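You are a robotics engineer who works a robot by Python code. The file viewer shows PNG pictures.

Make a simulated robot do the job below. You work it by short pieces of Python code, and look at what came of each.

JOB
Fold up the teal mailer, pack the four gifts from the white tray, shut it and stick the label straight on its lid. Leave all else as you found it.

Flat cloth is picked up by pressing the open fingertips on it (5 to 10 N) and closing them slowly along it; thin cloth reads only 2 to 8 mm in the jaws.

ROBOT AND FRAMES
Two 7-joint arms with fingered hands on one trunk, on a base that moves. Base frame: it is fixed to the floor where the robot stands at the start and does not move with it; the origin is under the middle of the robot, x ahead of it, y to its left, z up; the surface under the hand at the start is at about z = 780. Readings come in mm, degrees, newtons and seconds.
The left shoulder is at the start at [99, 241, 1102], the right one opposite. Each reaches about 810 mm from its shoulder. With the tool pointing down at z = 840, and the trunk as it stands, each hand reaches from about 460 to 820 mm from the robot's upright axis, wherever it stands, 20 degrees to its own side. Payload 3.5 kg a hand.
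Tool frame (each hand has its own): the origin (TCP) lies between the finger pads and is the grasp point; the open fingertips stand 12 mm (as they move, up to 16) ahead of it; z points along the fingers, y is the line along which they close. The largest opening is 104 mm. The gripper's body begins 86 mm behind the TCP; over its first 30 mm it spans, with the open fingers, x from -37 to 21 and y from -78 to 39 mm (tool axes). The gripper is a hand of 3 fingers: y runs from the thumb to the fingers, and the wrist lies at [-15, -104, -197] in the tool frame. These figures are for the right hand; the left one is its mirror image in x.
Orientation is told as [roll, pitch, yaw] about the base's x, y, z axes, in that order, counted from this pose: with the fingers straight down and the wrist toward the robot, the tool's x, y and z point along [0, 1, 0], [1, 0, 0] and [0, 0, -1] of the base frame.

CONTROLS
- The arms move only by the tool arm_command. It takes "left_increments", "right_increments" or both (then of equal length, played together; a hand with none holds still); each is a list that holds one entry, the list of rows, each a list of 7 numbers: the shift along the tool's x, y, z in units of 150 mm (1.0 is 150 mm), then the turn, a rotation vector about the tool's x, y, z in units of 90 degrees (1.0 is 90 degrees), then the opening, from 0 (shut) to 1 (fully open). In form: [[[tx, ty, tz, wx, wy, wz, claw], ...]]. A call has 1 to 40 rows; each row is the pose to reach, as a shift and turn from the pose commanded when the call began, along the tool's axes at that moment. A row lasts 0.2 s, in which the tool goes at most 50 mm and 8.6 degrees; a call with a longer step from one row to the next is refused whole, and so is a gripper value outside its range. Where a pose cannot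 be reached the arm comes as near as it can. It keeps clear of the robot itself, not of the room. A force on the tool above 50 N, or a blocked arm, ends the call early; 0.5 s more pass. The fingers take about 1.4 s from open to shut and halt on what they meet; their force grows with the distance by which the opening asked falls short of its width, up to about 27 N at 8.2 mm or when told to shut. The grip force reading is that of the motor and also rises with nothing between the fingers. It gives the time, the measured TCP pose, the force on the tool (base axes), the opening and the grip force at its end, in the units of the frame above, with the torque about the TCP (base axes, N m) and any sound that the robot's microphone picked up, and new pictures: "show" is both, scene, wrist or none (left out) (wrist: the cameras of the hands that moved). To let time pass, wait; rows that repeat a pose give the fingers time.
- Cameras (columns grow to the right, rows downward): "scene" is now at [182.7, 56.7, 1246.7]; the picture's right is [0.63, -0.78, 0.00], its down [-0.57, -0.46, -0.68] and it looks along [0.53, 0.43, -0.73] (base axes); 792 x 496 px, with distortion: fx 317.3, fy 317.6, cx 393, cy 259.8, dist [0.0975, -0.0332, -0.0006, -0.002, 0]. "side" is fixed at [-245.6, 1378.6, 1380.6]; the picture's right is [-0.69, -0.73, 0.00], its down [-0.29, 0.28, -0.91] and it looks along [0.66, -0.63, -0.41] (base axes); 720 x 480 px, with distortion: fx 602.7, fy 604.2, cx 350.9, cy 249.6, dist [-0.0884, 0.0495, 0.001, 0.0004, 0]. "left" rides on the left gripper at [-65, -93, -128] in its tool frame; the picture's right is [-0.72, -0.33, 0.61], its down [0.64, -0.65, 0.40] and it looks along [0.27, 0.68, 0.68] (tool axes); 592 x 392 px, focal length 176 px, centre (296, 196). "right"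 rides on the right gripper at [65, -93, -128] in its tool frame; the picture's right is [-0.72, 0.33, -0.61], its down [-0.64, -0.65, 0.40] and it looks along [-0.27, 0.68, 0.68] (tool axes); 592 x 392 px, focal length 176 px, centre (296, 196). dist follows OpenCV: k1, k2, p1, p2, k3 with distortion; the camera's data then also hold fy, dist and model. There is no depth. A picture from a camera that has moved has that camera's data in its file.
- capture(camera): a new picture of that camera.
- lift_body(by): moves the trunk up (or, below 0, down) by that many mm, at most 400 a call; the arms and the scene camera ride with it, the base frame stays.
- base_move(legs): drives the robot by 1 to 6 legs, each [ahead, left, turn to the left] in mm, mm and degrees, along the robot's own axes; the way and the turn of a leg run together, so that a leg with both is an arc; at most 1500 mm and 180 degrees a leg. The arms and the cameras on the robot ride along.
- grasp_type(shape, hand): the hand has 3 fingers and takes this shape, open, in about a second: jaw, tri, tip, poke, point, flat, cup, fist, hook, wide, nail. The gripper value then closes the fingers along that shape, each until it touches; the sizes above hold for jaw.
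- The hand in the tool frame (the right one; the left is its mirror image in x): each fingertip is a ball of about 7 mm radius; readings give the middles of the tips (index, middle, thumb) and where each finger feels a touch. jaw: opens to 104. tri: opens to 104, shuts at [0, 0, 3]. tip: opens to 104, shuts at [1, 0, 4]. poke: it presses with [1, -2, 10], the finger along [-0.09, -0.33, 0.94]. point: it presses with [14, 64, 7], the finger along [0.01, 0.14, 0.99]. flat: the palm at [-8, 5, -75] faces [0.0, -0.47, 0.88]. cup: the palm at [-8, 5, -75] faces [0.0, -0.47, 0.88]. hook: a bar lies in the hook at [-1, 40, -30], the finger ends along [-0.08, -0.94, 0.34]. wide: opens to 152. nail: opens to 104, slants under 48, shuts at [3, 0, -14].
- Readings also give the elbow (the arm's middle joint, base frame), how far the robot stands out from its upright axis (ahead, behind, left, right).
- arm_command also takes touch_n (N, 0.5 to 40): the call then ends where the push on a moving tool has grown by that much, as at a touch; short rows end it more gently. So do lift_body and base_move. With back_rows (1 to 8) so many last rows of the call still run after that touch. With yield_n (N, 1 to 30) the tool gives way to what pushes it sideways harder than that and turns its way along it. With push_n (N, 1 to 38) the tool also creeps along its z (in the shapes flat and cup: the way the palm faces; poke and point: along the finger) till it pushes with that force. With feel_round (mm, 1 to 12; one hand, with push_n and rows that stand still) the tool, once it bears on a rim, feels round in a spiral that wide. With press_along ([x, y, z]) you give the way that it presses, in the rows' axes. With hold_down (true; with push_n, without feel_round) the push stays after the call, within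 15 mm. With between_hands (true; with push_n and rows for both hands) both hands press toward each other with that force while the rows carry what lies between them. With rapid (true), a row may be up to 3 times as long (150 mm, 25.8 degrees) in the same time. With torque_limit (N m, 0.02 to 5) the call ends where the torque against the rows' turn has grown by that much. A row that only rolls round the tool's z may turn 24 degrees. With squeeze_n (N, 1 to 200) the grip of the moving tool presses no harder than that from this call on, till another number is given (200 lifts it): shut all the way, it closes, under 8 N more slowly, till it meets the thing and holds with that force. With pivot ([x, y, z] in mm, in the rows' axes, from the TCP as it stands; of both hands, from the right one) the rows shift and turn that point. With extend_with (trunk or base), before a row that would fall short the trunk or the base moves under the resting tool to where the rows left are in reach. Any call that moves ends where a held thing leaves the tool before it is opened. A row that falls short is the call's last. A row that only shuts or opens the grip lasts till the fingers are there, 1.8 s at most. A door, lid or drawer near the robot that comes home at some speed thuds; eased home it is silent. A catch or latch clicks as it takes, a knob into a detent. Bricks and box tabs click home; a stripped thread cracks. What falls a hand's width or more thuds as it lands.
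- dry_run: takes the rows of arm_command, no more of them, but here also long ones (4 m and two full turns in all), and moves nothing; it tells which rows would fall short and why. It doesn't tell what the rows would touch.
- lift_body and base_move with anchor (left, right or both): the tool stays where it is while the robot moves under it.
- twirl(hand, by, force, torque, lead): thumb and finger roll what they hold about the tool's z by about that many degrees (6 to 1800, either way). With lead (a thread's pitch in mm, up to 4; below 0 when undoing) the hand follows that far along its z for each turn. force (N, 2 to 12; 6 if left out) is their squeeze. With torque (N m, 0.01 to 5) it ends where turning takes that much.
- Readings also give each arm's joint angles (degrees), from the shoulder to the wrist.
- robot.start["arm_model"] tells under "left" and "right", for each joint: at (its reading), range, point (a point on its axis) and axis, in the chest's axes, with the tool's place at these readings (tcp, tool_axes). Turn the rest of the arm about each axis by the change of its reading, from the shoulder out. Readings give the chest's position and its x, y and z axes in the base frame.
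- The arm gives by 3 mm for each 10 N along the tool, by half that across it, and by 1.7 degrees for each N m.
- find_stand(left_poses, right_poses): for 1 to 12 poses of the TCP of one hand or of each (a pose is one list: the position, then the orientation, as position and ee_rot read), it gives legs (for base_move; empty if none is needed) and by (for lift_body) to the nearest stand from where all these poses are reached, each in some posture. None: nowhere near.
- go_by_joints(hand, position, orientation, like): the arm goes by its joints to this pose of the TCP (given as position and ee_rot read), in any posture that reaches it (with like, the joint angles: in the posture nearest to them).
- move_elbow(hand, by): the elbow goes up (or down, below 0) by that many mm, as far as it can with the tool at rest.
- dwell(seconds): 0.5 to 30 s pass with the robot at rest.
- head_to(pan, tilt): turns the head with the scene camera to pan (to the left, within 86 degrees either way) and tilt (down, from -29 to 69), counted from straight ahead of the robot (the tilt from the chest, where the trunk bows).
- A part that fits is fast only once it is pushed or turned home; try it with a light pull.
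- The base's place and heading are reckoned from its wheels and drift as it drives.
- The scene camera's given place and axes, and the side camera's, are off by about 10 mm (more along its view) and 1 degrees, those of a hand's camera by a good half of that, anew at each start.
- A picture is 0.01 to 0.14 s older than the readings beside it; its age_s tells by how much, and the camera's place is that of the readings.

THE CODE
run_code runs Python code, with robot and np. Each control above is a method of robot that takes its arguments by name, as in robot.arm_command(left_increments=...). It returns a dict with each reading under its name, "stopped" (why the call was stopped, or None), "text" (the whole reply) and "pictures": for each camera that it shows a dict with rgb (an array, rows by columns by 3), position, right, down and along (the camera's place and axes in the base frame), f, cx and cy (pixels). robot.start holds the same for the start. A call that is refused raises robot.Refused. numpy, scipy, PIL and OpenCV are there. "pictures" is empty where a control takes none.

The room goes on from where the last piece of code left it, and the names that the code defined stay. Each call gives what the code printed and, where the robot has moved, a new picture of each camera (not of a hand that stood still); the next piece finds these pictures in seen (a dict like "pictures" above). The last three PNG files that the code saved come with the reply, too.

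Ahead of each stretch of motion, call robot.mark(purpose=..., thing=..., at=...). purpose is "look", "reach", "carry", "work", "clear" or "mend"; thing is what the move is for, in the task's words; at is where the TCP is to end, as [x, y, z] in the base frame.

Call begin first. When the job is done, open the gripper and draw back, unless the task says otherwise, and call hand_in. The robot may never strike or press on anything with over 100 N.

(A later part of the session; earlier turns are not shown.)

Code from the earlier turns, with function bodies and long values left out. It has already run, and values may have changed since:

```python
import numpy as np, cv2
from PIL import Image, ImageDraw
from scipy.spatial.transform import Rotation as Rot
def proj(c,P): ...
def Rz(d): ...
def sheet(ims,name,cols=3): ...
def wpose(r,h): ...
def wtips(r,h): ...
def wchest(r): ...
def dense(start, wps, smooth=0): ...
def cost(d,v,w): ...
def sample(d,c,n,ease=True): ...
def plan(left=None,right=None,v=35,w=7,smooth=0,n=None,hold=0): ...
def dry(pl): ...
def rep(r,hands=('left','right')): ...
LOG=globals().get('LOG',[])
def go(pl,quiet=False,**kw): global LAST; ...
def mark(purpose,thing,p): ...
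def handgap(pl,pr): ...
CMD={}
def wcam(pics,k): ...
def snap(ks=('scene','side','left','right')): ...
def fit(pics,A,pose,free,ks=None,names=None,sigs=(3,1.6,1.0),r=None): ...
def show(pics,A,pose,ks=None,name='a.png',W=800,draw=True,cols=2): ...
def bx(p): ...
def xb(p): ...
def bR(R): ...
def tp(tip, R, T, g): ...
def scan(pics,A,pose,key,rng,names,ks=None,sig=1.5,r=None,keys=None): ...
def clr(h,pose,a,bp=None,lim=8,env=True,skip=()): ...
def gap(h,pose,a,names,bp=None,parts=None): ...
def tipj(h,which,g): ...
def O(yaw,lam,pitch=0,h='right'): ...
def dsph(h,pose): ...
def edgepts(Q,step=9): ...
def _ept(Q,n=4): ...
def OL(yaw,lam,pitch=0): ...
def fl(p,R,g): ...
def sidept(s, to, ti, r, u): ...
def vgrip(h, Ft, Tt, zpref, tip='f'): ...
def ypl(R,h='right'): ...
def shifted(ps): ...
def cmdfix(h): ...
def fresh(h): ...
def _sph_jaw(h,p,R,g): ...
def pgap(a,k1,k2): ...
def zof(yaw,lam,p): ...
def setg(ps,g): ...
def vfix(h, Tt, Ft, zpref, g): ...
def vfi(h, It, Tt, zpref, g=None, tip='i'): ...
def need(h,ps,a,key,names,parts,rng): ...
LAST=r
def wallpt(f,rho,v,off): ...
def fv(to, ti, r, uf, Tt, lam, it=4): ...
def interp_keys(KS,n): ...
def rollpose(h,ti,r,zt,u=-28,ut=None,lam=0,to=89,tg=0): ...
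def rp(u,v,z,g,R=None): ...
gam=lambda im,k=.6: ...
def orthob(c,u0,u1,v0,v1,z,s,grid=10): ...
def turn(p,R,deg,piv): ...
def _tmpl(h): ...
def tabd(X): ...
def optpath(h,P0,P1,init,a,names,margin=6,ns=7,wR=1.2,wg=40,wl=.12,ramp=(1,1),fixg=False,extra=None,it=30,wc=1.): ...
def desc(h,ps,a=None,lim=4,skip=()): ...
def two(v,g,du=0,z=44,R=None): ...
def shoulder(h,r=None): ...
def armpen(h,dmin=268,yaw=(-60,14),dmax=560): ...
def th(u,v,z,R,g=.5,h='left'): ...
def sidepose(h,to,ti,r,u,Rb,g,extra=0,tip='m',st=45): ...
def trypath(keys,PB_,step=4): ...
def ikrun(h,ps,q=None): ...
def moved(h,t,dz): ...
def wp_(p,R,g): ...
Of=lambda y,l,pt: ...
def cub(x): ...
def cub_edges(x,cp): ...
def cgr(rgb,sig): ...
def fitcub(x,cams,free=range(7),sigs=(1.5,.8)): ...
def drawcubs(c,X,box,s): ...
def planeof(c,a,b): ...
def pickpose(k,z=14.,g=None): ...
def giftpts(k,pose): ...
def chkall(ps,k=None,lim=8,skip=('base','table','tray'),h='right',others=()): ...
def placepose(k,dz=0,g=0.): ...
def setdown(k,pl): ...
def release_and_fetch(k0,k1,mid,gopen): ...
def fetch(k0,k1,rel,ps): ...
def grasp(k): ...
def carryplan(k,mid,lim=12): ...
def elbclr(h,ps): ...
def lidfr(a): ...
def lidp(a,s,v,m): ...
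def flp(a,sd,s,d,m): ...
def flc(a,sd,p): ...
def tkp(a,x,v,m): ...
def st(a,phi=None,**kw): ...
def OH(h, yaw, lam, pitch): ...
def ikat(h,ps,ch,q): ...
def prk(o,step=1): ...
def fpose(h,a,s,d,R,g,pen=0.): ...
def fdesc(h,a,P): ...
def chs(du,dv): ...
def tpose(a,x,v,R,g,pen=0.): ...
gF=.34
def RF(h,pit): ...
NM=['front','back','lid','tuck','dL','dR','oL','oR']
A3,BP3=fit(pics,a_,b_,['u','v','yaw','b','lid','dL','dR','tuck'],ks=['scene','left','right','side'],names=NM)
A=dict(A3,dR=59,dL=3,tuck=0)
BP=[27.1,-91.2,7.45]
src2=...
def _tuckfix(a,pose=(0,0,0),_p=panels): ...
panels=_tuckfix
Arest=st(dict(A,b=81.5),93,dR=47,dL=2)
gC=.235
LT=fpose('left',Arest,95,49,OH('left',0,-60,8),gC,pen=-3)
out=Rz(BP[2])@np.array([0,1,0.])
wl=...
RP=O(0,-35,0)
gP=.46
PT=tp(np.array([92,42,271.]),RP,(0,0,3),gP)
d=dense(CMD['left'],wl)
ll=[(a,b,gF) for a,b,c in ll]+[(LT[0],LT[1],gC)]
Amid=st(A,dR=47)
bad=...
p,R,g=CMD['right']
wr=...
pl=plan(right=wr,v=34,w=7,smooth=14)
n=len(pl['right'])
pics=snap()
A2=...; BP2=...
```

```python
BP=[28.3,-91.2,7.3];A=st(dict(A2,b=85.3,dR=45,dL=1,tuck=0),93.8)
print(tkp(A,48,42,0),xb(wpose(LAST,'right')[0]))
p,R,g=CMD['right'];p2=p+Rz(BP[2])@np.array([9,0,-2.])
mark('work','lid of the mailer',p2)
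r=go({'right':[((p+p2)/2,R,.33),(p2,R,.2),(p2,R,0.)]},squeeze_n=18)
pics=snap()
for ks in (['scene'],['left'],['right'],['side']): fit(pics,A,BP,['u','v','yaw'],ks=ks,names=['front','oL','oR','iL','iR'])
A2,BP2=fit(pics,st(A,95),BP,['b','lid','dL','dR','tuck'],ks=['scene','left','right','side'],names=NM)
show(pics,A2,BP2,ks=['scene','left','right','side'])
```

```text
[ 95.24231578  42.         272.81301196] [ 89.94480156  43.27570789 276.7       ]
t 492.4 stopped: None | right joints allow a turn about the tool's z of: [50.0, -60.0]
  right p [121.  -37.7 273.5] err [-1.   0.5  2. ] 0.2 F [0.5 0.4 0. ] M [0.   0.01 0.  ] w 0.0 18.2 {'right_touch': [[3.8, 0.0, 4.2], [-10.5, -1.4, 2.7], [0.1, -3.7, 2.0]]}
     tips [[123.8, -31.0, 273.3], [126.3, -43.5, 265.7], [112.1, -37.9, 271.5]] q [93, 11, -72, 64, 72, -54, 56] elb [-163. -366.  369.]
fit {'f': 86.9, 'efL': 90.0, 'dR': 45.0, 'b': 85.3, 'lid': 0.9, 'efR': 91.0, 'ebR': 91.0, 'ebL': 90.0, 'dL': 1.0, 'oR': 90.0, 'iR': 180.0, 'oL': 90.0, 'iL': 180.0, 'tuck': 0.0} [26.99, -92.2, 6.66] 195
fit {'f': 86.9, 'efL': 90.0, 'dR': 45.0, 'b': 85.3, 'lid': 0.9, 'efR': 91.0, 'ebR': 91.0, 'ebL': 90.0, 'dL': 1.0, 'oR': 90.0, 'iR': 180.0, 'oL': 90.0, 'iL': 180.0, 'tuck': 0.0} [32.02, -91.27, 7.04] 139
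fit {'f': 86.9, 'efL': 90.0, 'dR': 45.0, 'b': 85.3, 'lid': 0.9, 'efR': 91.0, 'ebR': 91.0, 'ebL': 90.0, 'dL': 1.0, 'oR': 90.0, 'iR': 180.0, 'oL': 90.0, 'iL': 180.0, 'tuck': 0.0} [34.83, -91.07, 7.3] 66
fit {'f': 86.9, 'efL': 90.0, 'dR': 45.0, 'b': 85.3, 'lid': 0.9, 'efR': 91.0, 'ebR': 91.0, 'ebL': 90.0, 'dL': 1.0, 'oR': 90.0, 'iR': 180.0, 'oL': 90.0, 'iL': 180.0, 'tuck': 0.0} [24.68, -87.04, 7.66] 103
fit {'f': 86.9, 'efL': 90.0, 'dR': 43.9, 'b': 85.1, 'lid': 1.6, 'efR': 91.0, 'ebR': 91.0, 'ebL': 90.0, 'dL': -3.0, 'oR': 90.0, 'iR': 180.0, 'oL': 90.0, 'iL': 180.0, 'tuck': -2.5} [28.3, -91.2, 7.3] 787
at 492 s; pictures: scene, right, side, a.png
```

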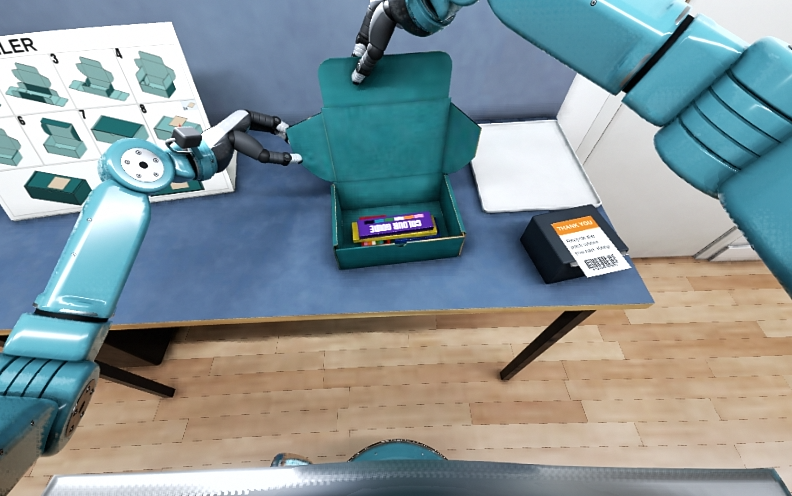

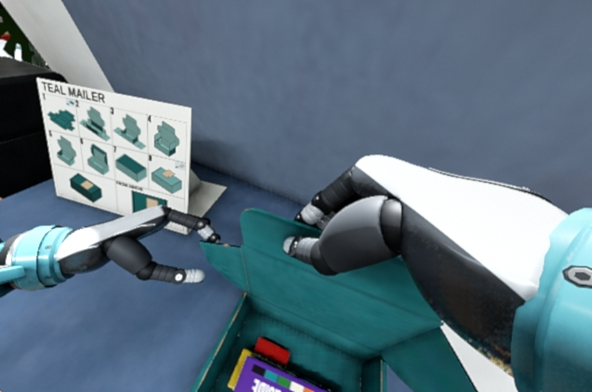

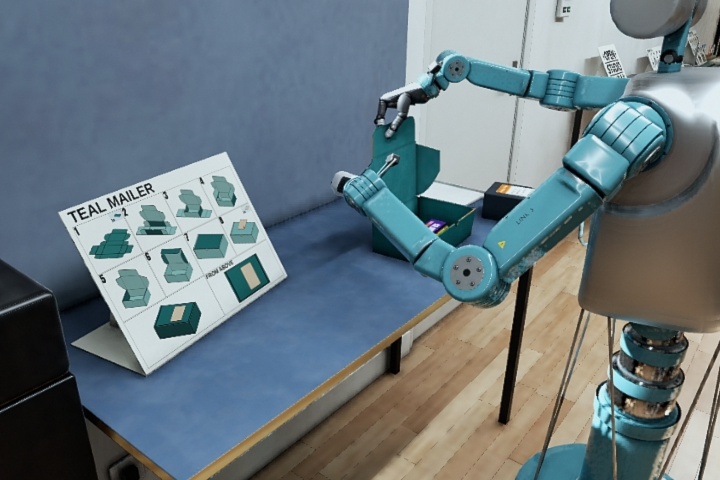

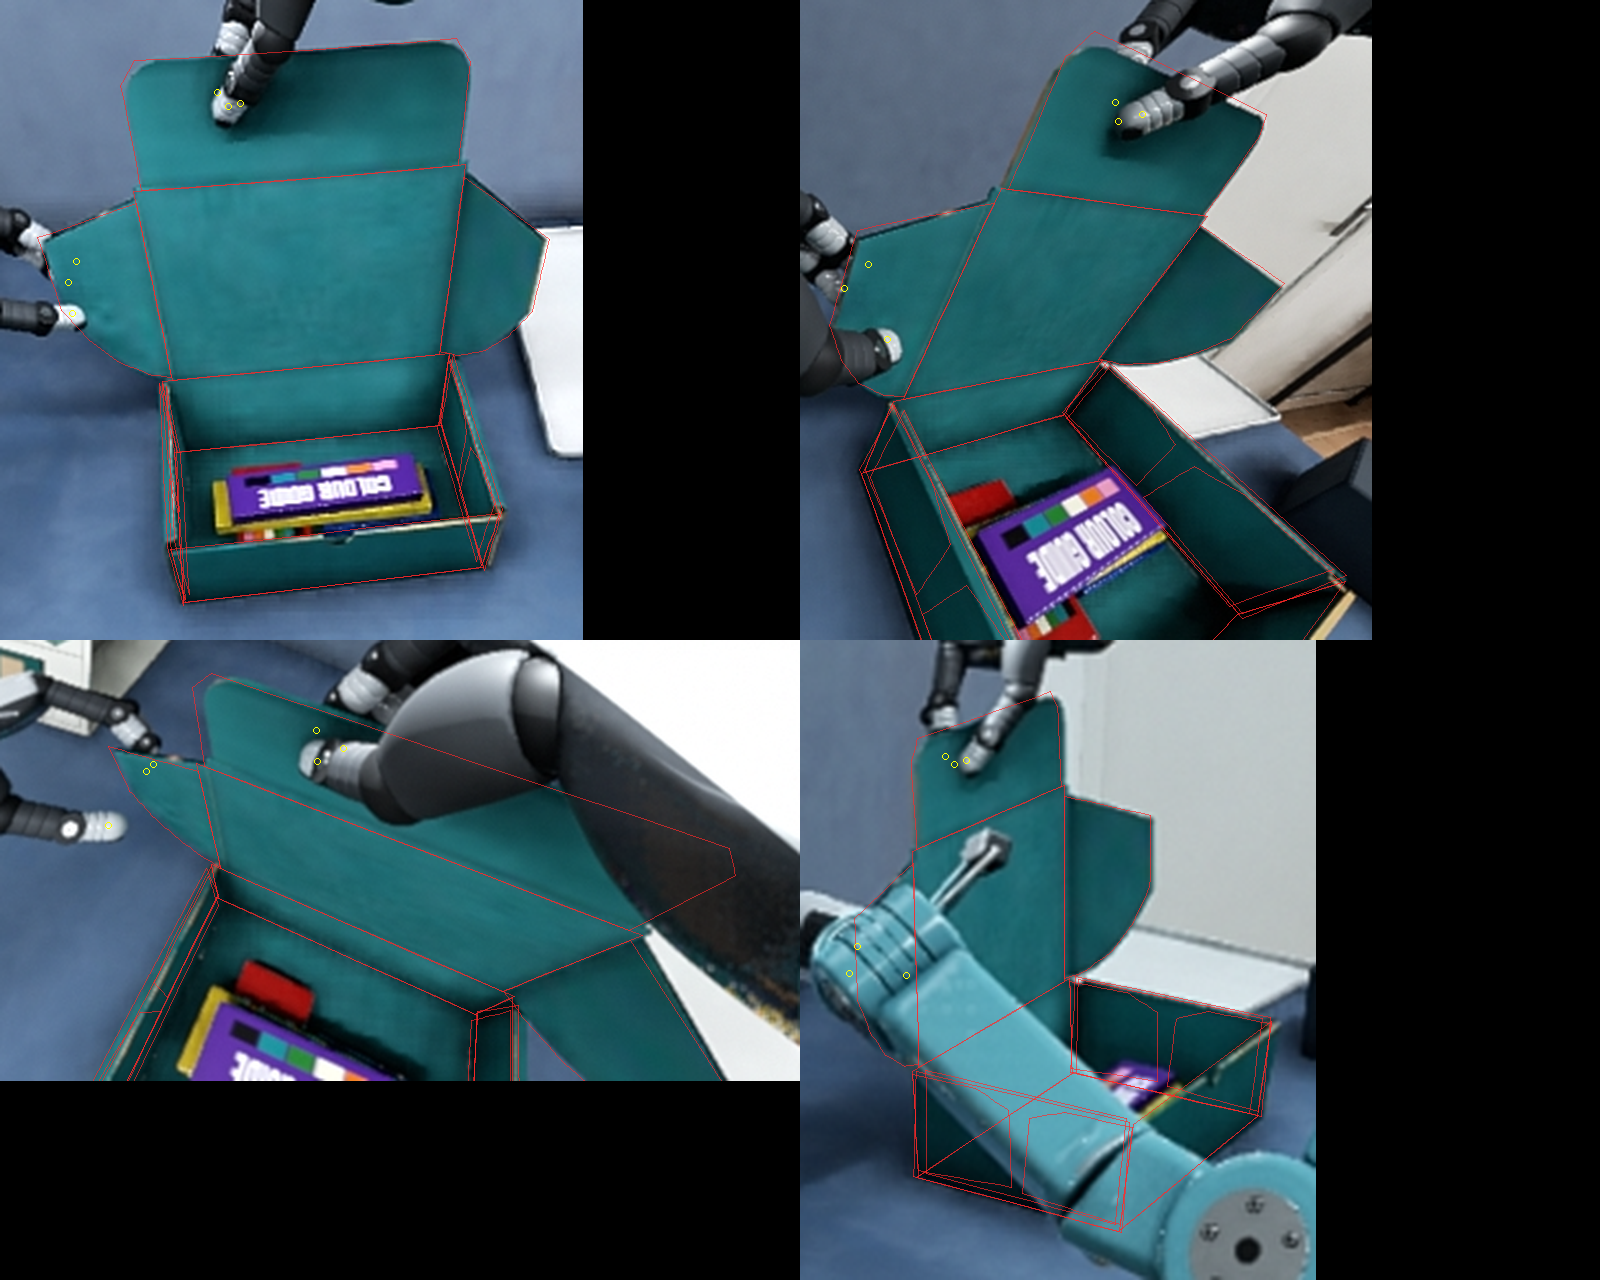

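```python
A=st(dict(A2,dL=-2,tuck=-2),93.5)
def lfold(th_,d,yaw,give,pen=0):
    a=st(A,dL=th_);P=fpose('left',a,95,d,OH('left',yaw,-60,8),gC,pen)
    return (P[0]+Rz(BP[2])@np.array([-give,0,0]),P[1],P[2])
ps=[lfold(0,49,0,0),lfold(7,49,0,2.5),lfold(16,48.5,0,4),lfold(27,47.5,0,5),lfold(38,46,0,5),lfold(46,45,-1,5),lfold(50,44.5,-2,5)]
print(np.round(xb(CMD['left'][0]),1),[np.round(xb(p[0]),1).tolist() for p in ps])
mark('work','left dust flap',ps[-1][0])
r=go({'left':ps});rep(r,('right',))
pics=snap()
a_=dict(A);a_['dL']=scan(pics,A,BP,'dL',range(-10,80,2),['dL'],ks=['scene','left','right'])
A2,BP2=fit(pics,a_,BP,['u','v','yaw','b','lid','dL','dR','tuck'],ks=['scene','left','right','side'],names=NM)
print([np.round(flc(A2,1,Rz(-BP2[2])@(t-np.r_[BP2[:2],0])),1).tolist() for t in wtips(r,'left')])
show(pics,A2,BP2,ks=['scene','left','right','side'])
```

```text
[ 81.2 162.8 163.9] [[77.6, 162.0, 164.4], [69.1, 162.7, 164.8], [60.0, 161.9, 165.2], [50.2, 159.1, 165.8], [42.6, 154.4, 166.2], [37.7, 149.9, 166.5], [35.5, 147.3, 166.7]]
t 494.3 stopped: None | left joints allow a turn about the tool's z of: [120.0, -180.0]
  left p [ 44.9  59.5 167.6] err [0.1 0.1 0.9] 0.4 F [ 1.3  0.3 -0.2] M [0.   0.01 0.02] w 25.4 0.1 {'left_touch': [[-8.4, 12.4, 4.7], None, None]}
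     tips [[63.3, 55.5, 172.0], [64.0, 64.8, 158.8], [25.8, 54.1, 163.8]] q [27, 30, -12, 105, 59, -46, 42] elb [-352.  290.  144.]
t 494.3 stopped: None | left joints allow a turn about the tool's z of: [120.0, -180.0]
  right p [120.8 -38.1 273.1] err [-1.2  0.1  1.6] 0.1 F [-1.3 -1.3  0.1] M [-0.05  0.04  0.07] w 0.0 18.0 {'right_touch': [[3.6, -1.1, 1.7], [-9.8, 1.0, 2.5], [-1.6, -4.0, 3.9]]}
     tips [[123.2, -31.8, 271.9], [126.6, -43.9, 263.8], [112.1, -38.8, 270.4]] q [93, 11, -72, 64, 72, -54, 56] elb [-164. -365.  370.]
scan dL [(50.0, 11), (4.0, 9), (76.0, 6)]
fit {'f': 86.9, 'efL': 90.0, 'dR': 40.8, 'b': 90.3, 'lid': -12.0, 'efR': 91.0, 'ebR': 91.0, 'ebL': 90.0, 'dL': 3.3, 'oR': 90.0, 'iR': 180.0, 'oL': 90.0, 'iL': 180.0, 'tuck': 1.1} [33.18, -122.71, 23.36] 788
[[98.1, 44.5, 5.4], [86.1, 52.3, 12.8], [83.0, 59.9, -26.3]]
at 494 s; pictures: scene, left, side, a.png
```

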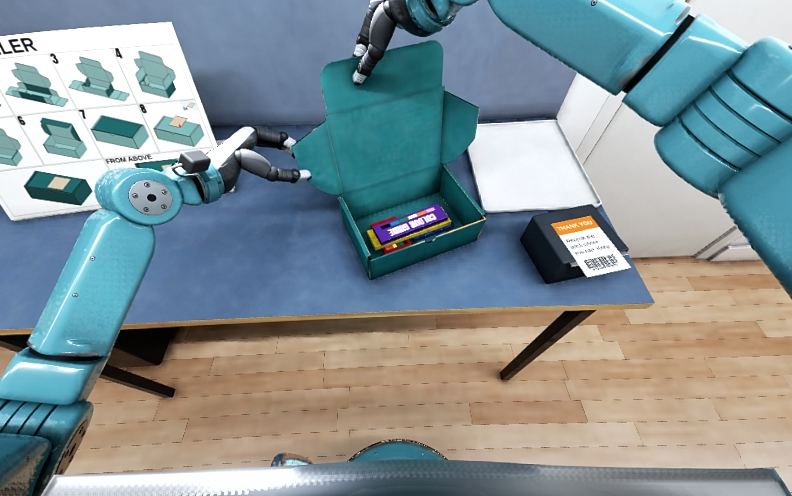

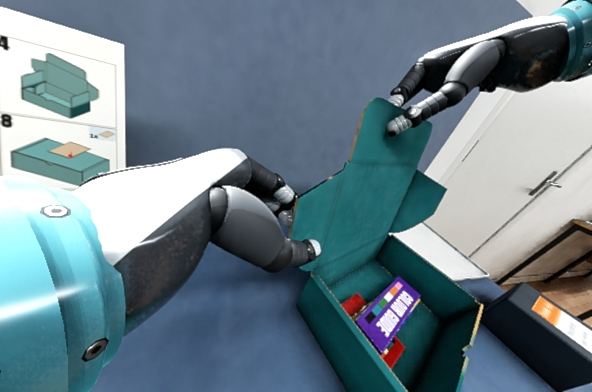

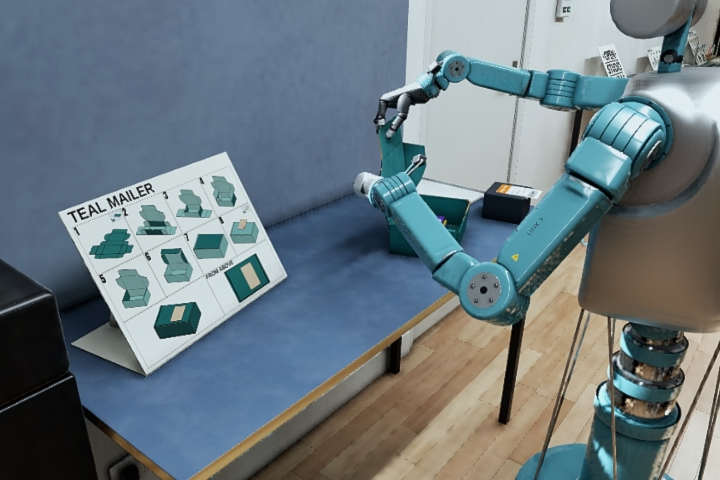

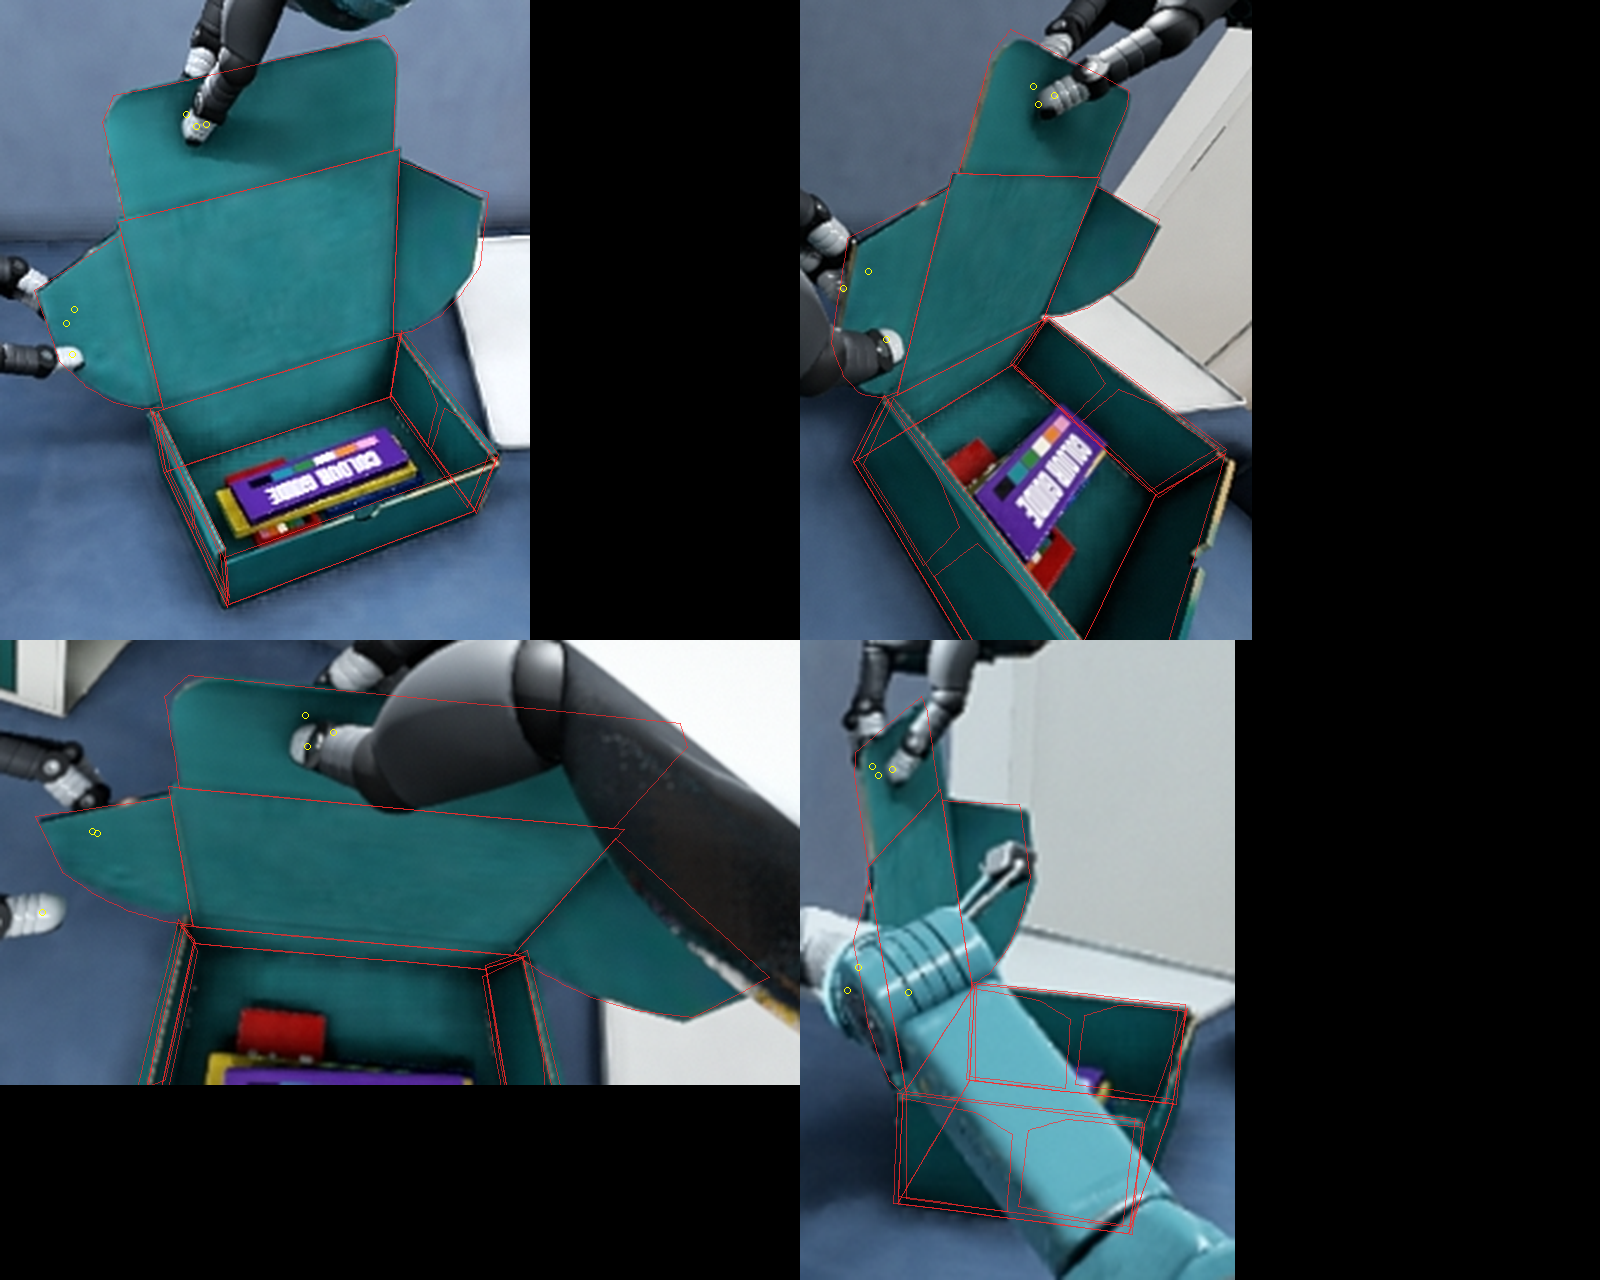

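```python
r=robot.dwell(seconds=1.0);LAST=r;rep(r)
pics=snap()
ims=[]
for k in ('left','right','scene'):
    c=wcam(pics,k);P=Rz(BP2[2])@np.array([76,112,80.])+np.r_[BP2[:2],0];uv=proj(c,P).astype(int);print(k,uv)
    b=(uv[0]-30,uv[1]-30,uv[0]+30,uv[1]+25)
    ims.append(Image.fromarray(gam(pics[k]['rgb'],.7) if isinstance(gam(pics[k]['rgb'],.7),np.ndarray) else np.array(gam(pics[k]['rgb'],.7))).crop(b).resize((720,660),Image.BICUBIC))
sheet(ims,'b.png',2)
print([ (l['clock'],) for l in LOG[-3:]])
```

```text
t 495.3 stopped: None | 
  left p [ 44.9  59.2 167.7] err [ 0.2 -0.2  1. ] 0.3 F [ 0.8  1.1 -0.4] M [ 0.03 -0.03  0.01] w 25.5 0.1 {'left_mean force': [0.73, 0.91, -0.6], 'left_touch': [[-7.9, 14.4, 5.2], None, None]}
     tips [[64.8, 56.4, 172.9], [64.1, 64.5, 158.9], [25.9, 53.8, 163.9]] q [27, 30, -12, 105, 59, -46, 42] elb [-354.  288.  146.]
  right p [120.7 -37.8 273.2] err [-1.4  0.4  1.7] 0.3 F [-1.1 -1.5 -0.2] M [-0.03  0.04  0.07] w 0.0 17.9 {'right_mean force': [-0.87, -0.64, -0.38], 'right_touch': [[5.2, -1.6, 2.9], [-11.1, 0.8, 2.2], [0.0, -4.7, 4.3]]}
     tips [[123.0, -31.5, 272.0], [126.7, -44.0, 263.6], [112.5, -38.3, 270.6]] q [93, 11, -72, 64, 72, -54, 56] elb [-164. -369.  370.]
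left [315 270]
right [238 321]
scene [341 194]
[(490.0,), (492.4,), (494.3,)]
at 495 s; pictures: scene, side, b.png
```

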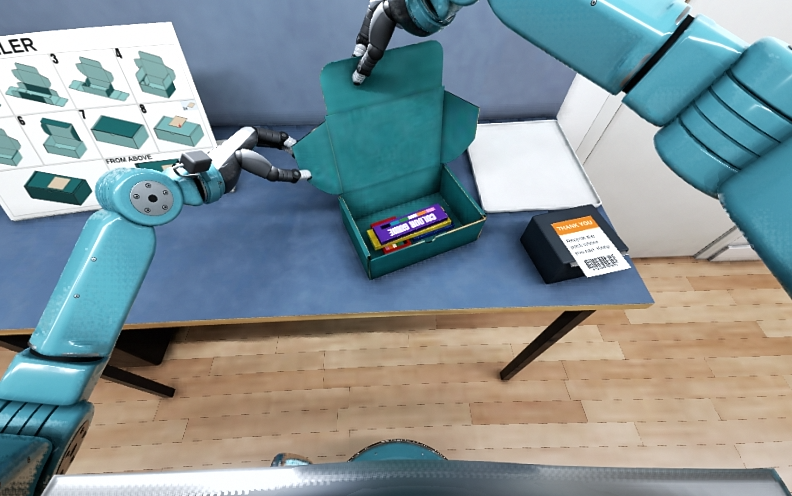

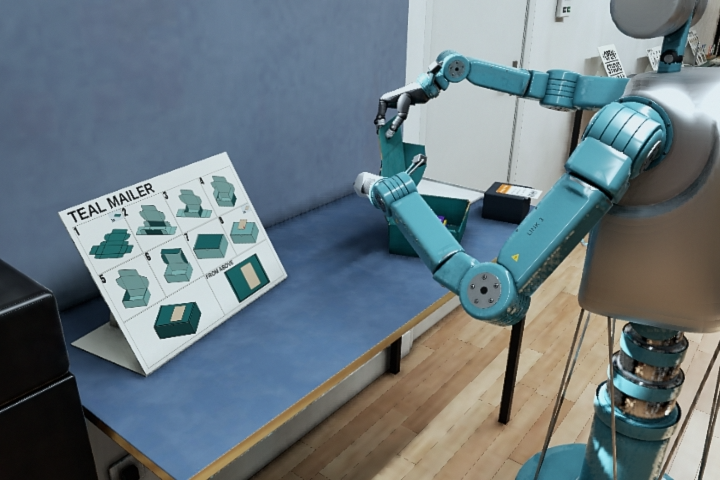

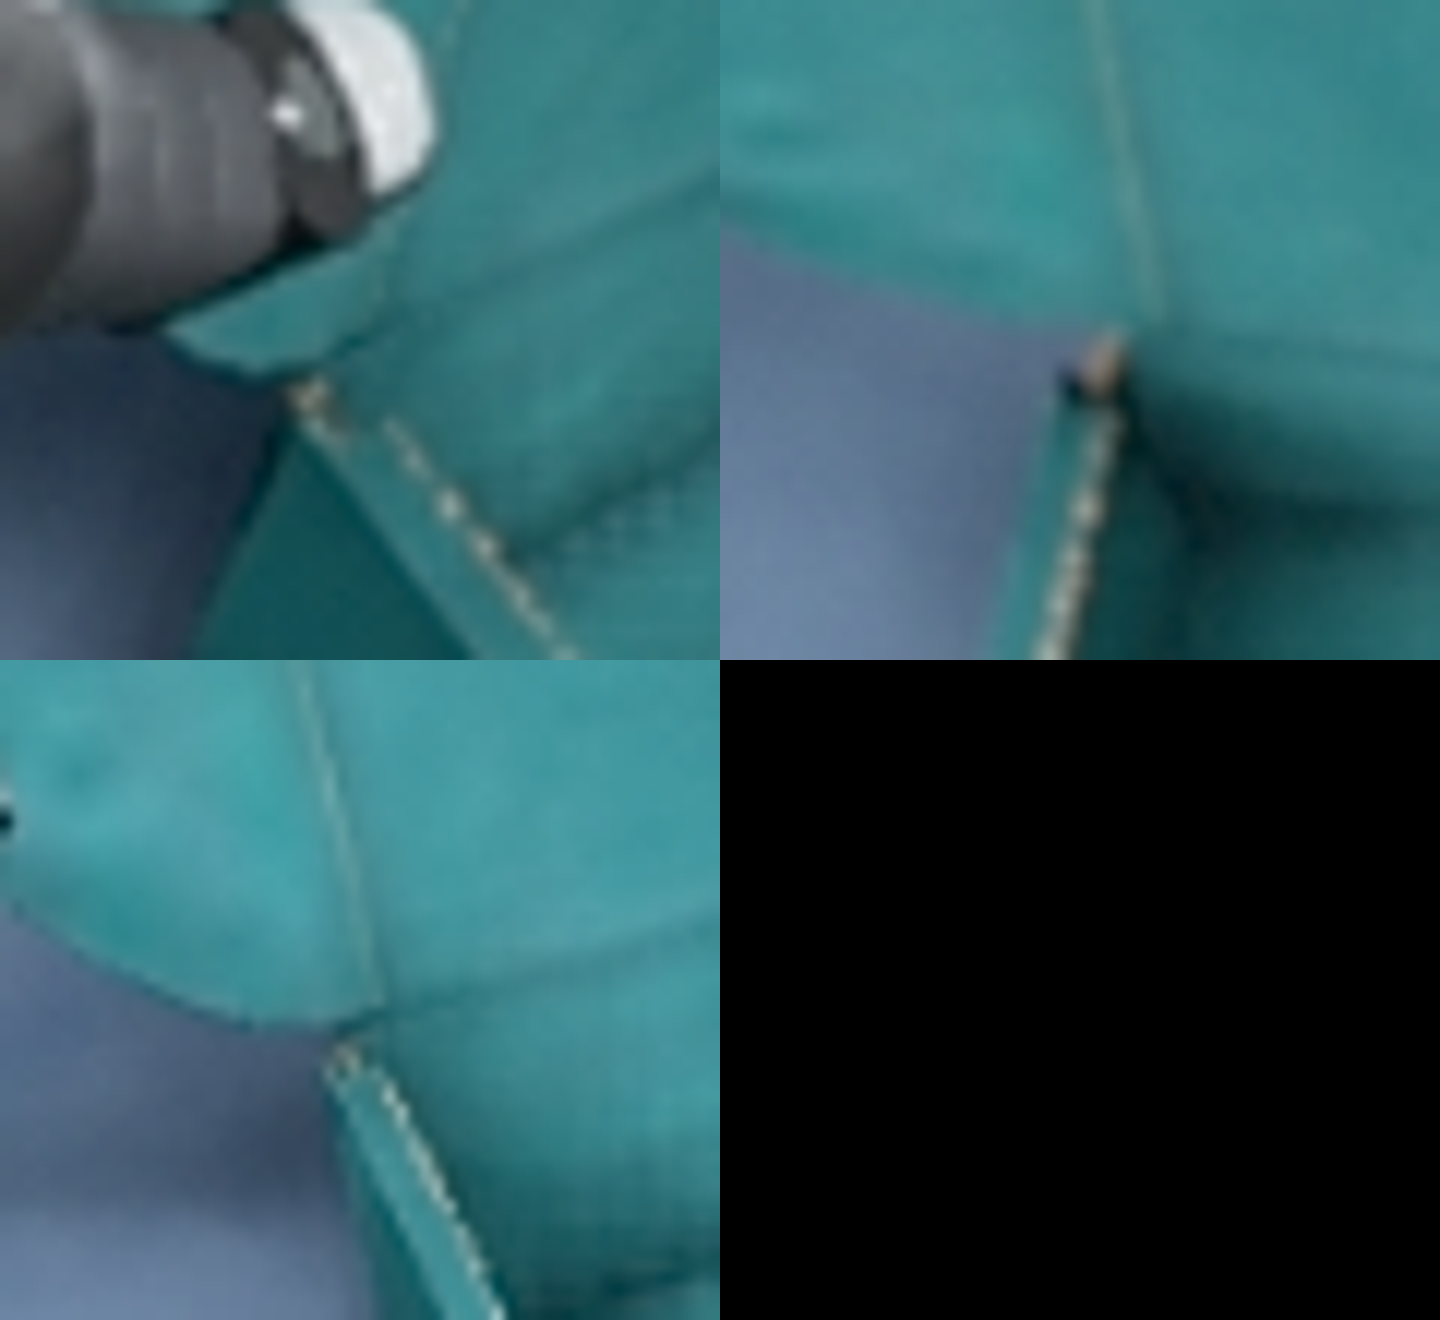

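```python
BP=[33.2,-122.7,23.4];A=dict(A2,dL=7)
tR=wtips(LAST,'right');Pp=(tR[2]+(tR[0]+tR[1])/2)/2;pb=xb(Pp);print('pinch',Pp,pb,tkp(A,46,pb[1],0))
vp=pb[1]
def state(yaw,thL,phi):
    a=st(dict(A,b=88),phi,dL=thL,dR=45,tuck=0);q=Rz(yaw)@tkp(a,46,vp,0);return a,[Pp[0]-q[0],Pp[1]-q[1],yaw]
def wpt(bp,p): return Rz(bp[2])@np.asarray(p,float)+np.array([bp[0],bp[1],0])
def lpinch(yaw,thL,phi,hy,g,comp=0,lam=-62,s=98,d=49):
    a,bp=state(yaw,thL,phi);R=OL(hy,lam,3);X=wpt(bp,flp(a,1,s,d,0));e=Pp-X;e[2]=0;e/=np.linalg.norm(e)
    return (X+e*comp-R@np.array([0,0,3.]),R,g),a,bp
print('flap pt now',bx(flp(A,1,98,49,0)),'model',lpinch(23.4,7,101.7,40,0)[0][0],wpose(LAST,'left')[0])
KS=[(23,8,101.7,38,0),(22,20,101,48,1.5),(19,35,100,57,3),(15,52,99,63,4),(10,70,98,67,4),(6,86,97,69,4),(3,98,96,70,4)]
out=[lpinch(y,t,f,hy,0,c) for y,t,f,hy,c in KS]
for (P,a,bp),k in zip(out,KS): print(k,np.round(P[0],1),np.round(bp,1),round(np.linalg.norm((P[0]-Pp)[:2]),1),clr('left',P,a,bp=bp,lim=6),handgap(P,CMD['right']))
prk(ikat('left',[o[0] for o in out],wchest(LAST),np.array(LAST['left_joint angles'])))
dry(plan(left=[o[0] for o in out],v=12,w=6));
```

```text
pinch [118.64271718 -38.00892844 269.22932368] [112.05032935  43.79222778 269.22932368] [114.28175387  43.79222778 267.61818991]
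flap pt now [ 53.64861886  55.73101271 173.67376468] model [ 49.04641801  56.48244795 175.03529156] [ 44.94918899  59.15924049 167.7       ]
(23, 8, 101.7, 38, 0) [ 49.   56.6 175.2] [  27.  -124.5   23. ] 117.4 {'thumb/dL': -1.1, 'finger/dL': -2.0} (127.1, 'finger', 'thumb')
(22, 20, 101, 48, 1.5) [ 44.2  50.8 177.3] [  27.6 -122.    22. ] 115.8 {'thumb/dL': -1.0, 'finger/dL': -2.0} (125.1, 'finger', 'thumb')
(19, 35, 100, 57, 3) [ 42.7  44.4 179.3] [  26.5 -116.    19. ] 112.1 {'thumb/dL': -0.4, 'finger/dL': -2.4} (121.5, 'finger', 'thumb')
(15, 52, 99, 63, 4) [ 43.4  36.7 180.7] [  24.6 -108.6   15. ] 106.0 {'thumb/dL': 0.5, 'finger/dL': -3.5} (116.3, 'finger', 'thumb')
(10, 70, 98, 67, 4) [ 47.   28.7 181.3] [ 22.1 -99.5  10. ] 97.9 {'thumb/dL': 1.0, 'finger/dL': -4.7} (110.0, 'finger', 'thumb')
(6, 86, 97, 69, 4) [ 52.2  20.2 181.1] [ 21.4 -92.3   6. ] 88.3 {'thumb/dL': 0.5, 'finger/dL': -6.0} (103.3, 'finger', 'thumb')
(3, 98, 96, 70, 4) [ 57.9  13.5 180.4] [ 22.1 -86.9   3. ] 79.6 {'thumb/dL': -2.1, 'finger/dL': -7.1} (98.0, 'finger', 'thumb')
0 [19, 3, -4, 119, 9, -59, 66] 0.0 elb [-382, 158, 98] wr [-148, 133, 249] 155 table
1 [16, -7, -6, 122, -10, -59, 71] 0.0 elb [-396, 105, 97] wr [-163, 92, 251] 164 table
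2 [15, -16, -9, 121, -27, -58, 77] 0.0 elb [-406, 60, 105] wr [-168, 52, 253] 174 table
3 [14, -20, -12, 118, -40, -58, 84] 0.0 elb [-408, 37, 113] wr [-167, 22, 254] 178 table
4 [16, -20, -15, 115, -48, -60, 92] 0.0 elb [-402, 35, 115] wr [-162, 0, 255] 176 table
5 [17, -20, -17, 112, -52, -62, 97] 0.0 elb [-394, 34, 117] wr [-156, -16, 255] 173 table
6 [19, -20, -19, 110, -54, -63, 100] 0.0 elb [-387, 33, 119] wr [-150, -26, 254] 170 table
DRY 13 rows: every row is in reach
left fingertips at the last pose, as now bent (base frame): [[651.0, 415.0, 966.0], [643.0, 417.0, 951.0], [638.0, 378.0, 959.0]]
at 495 s; pictures: scene, side
```

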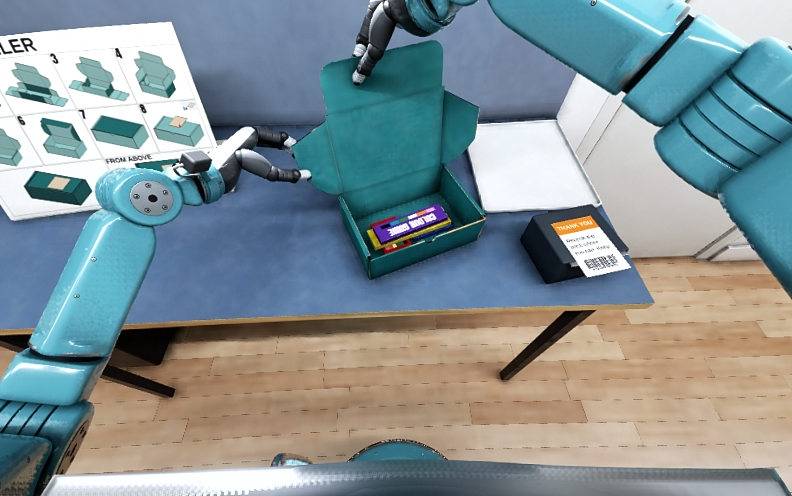

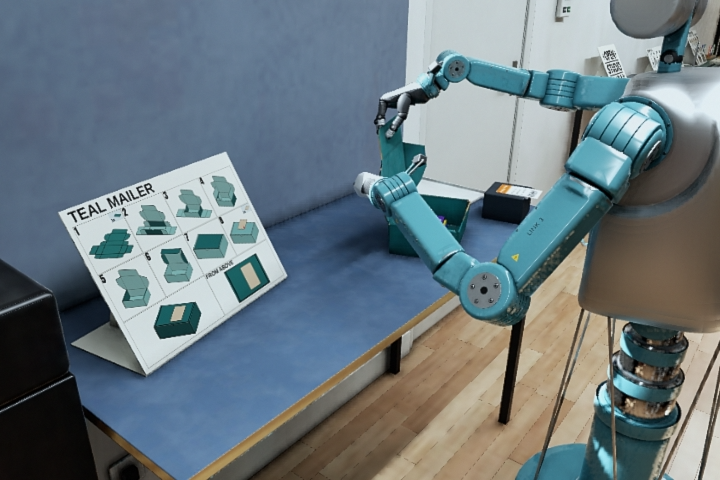

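```python
it=wtips(LAST,'left')[0]-(wpose(LAST,'left')[0]-CMD['left'][0])
Dd=Rz(BP[2])@(flp(A,1,0,1,0)-flp(A,1,0,0,0));Ns=Rz(BP[2])@(flp(A,1,0,0,1)-flp(A,1,0,0,0))
R0_=CMD['left'][1];R1_=OL(35,-62,-4);w_=Rot.from_matrix(R0_.T@R1_).as_rotvec();ps=[]
for t in (.15,.42,.7,.9,1.):
    R=R0_@Rot.from_rotvec(w_*t).as_matrix();ps.append((it+Dd*2.5*t+Ns*.7*t-R@tipj('left','i',gC),R,gC))
it2=it+Dd*2.5-Ns*1.5
ps+=[(it2-R1_@tipj('left','i',.11),R1_,.11),(it2-R1_@tipj('left','i',0)-Ns*1,R1_,0.),(it2-R1_@tipj('left','i',0)-Ns*1,R1_,0.)]
for P in ps: print(np.round(P[0],1),P[2],clr('left',P,A,lim=5),fdesc('left',A,P)[0])
mark('mend','left dust flap',ps[-1][0])
r=go({'left':ps},squeeze_n=12);rep(r,('right',))
pics=snap()
A2,BP2=fit(pics,A,BP,['u','v','yaw','b','lid','dL','tuck'],ks=['scene','left','right','side'],names=NM)
show(pics,A2,BP2,ks=['scene','left','right','side'])
```

```text
[ 44.7  58.5 166.2] 0.235 {'finger/dL': 2.0} {'i': [98.3, 44.6, 10.2], 'm': [84.3, 51.3, 17.1], 't': [81.9, 59.4, -23.1]}
[ 44.2  56.6 167.2] 0.235 {'finger/dL': 2.2} {'i': [98.3, 45.3, 10.4], 'm': [83.8, 52.3, 15.6], 't': [83.7, 55.6, -25.3]}
[ 44.1  54.7 168.3] 0.235 {'finger/dL': 2.4} {'i': [98.3, 46.0, 10.6], 'm': [83.3, 53.1, 14.0], 't': [85.8, 51.6, -27.0]}
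[ 44.3  53.3 169.1] 0.235 {'finger/dL': 2.6} {'i': [98.3, 46.5, 10.7], 'm': [83.0, 53.6, 12.8], 't': [87.4, 48.6, -27.7]}
[ 44.4  52.7 169.5] 0.235 {'finger/dL': 2.7} {'i': [98.3, 46.7, 10.8], 'm': [82.9, 53.8, 12.3], 't': [88.3, 47.1, -27.9]}
[ 47.9  55.3 169.5] 0.11 {'finger/dL': 0.5} {'i': [98.3, 46.7, 8.6], 'm': [82.9, 53.8, 10.1], 't': [90.0, 48.1, -17.3]}
[ 51.7  58.1 169.3] 0.0 {'thumb/dL': -1.8, 'finger/dL': -0.5} {'i': [98.3, 46.7, 7.6], 'm': [82.9, 53.8, 9.1], 't': [91.4, 49.0, -6.9]}
[ 51.7  58.1 169.3] 0.0 {'thumb/dL': -1.8, 'finger/dL': -0.5} {'i': [98.3, 46.7, 7.6], 'm': [82.9, 53.8, 9.1], 't': [91.4, 49.0, -6.9]}
t 497.3 stopped: None | left joints allow a turn about the tool's z of: [340.0, -110.0]
  left p [ 50.7  56.2 169.9] err [-1.1 -1.8  0.6] 0.4 F [-0.5  0.1  0. ] M [ 0.05 -0.02 -0.02] w 14.1 0.1 
     tips [[68.5, 61.6, 171.9], [64.0, 67.7, 157.1], [44.0, 48.2, 169.4]] q [22, 12, -8, 116, 18, -62, 75] elb [-364.  205.  108.]
t 497.3 stopped: None | left joints allow a turn about the tool's z of: [340.0, -110.0]
  right p [121.  -37.9 273.2] err [-1.1  0.3  1.7] 0.3 F [-0.9 -0.6 -0.6] M [ 0.01 -0.01  0.08] w 0.0 17.4 {'right_touch': [[4.6, -0.8, 3.0], [-12.5, 1.0, 2.6], [-0.3, -4.7, 4.8]]}
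     tips [[123.3, -31.6, 272.0], [127.1, -44.7, 263.1], [112.8, -38.4, 270.6]] q [93, 11, -72, 64, 72, -54, 56] elb [-164. -367.  369.]
fit {'f': 86.9, 'efL': 90.0, 'dR': 40.8, 'b': 83.3, 'lid': -0.6, 'efR': 91.0, 'ebR': 91.0, 'ebL': 90.0, 'dL': 4.0, 'oR': 90.0, 'iR': 180.0, 'oL': 90.0, 'iL': 180.0, 'tuck': -3.0} [30.82, -118.76, 21.65] 803
at 498 s; pictures: scene, left, side, a.png
```

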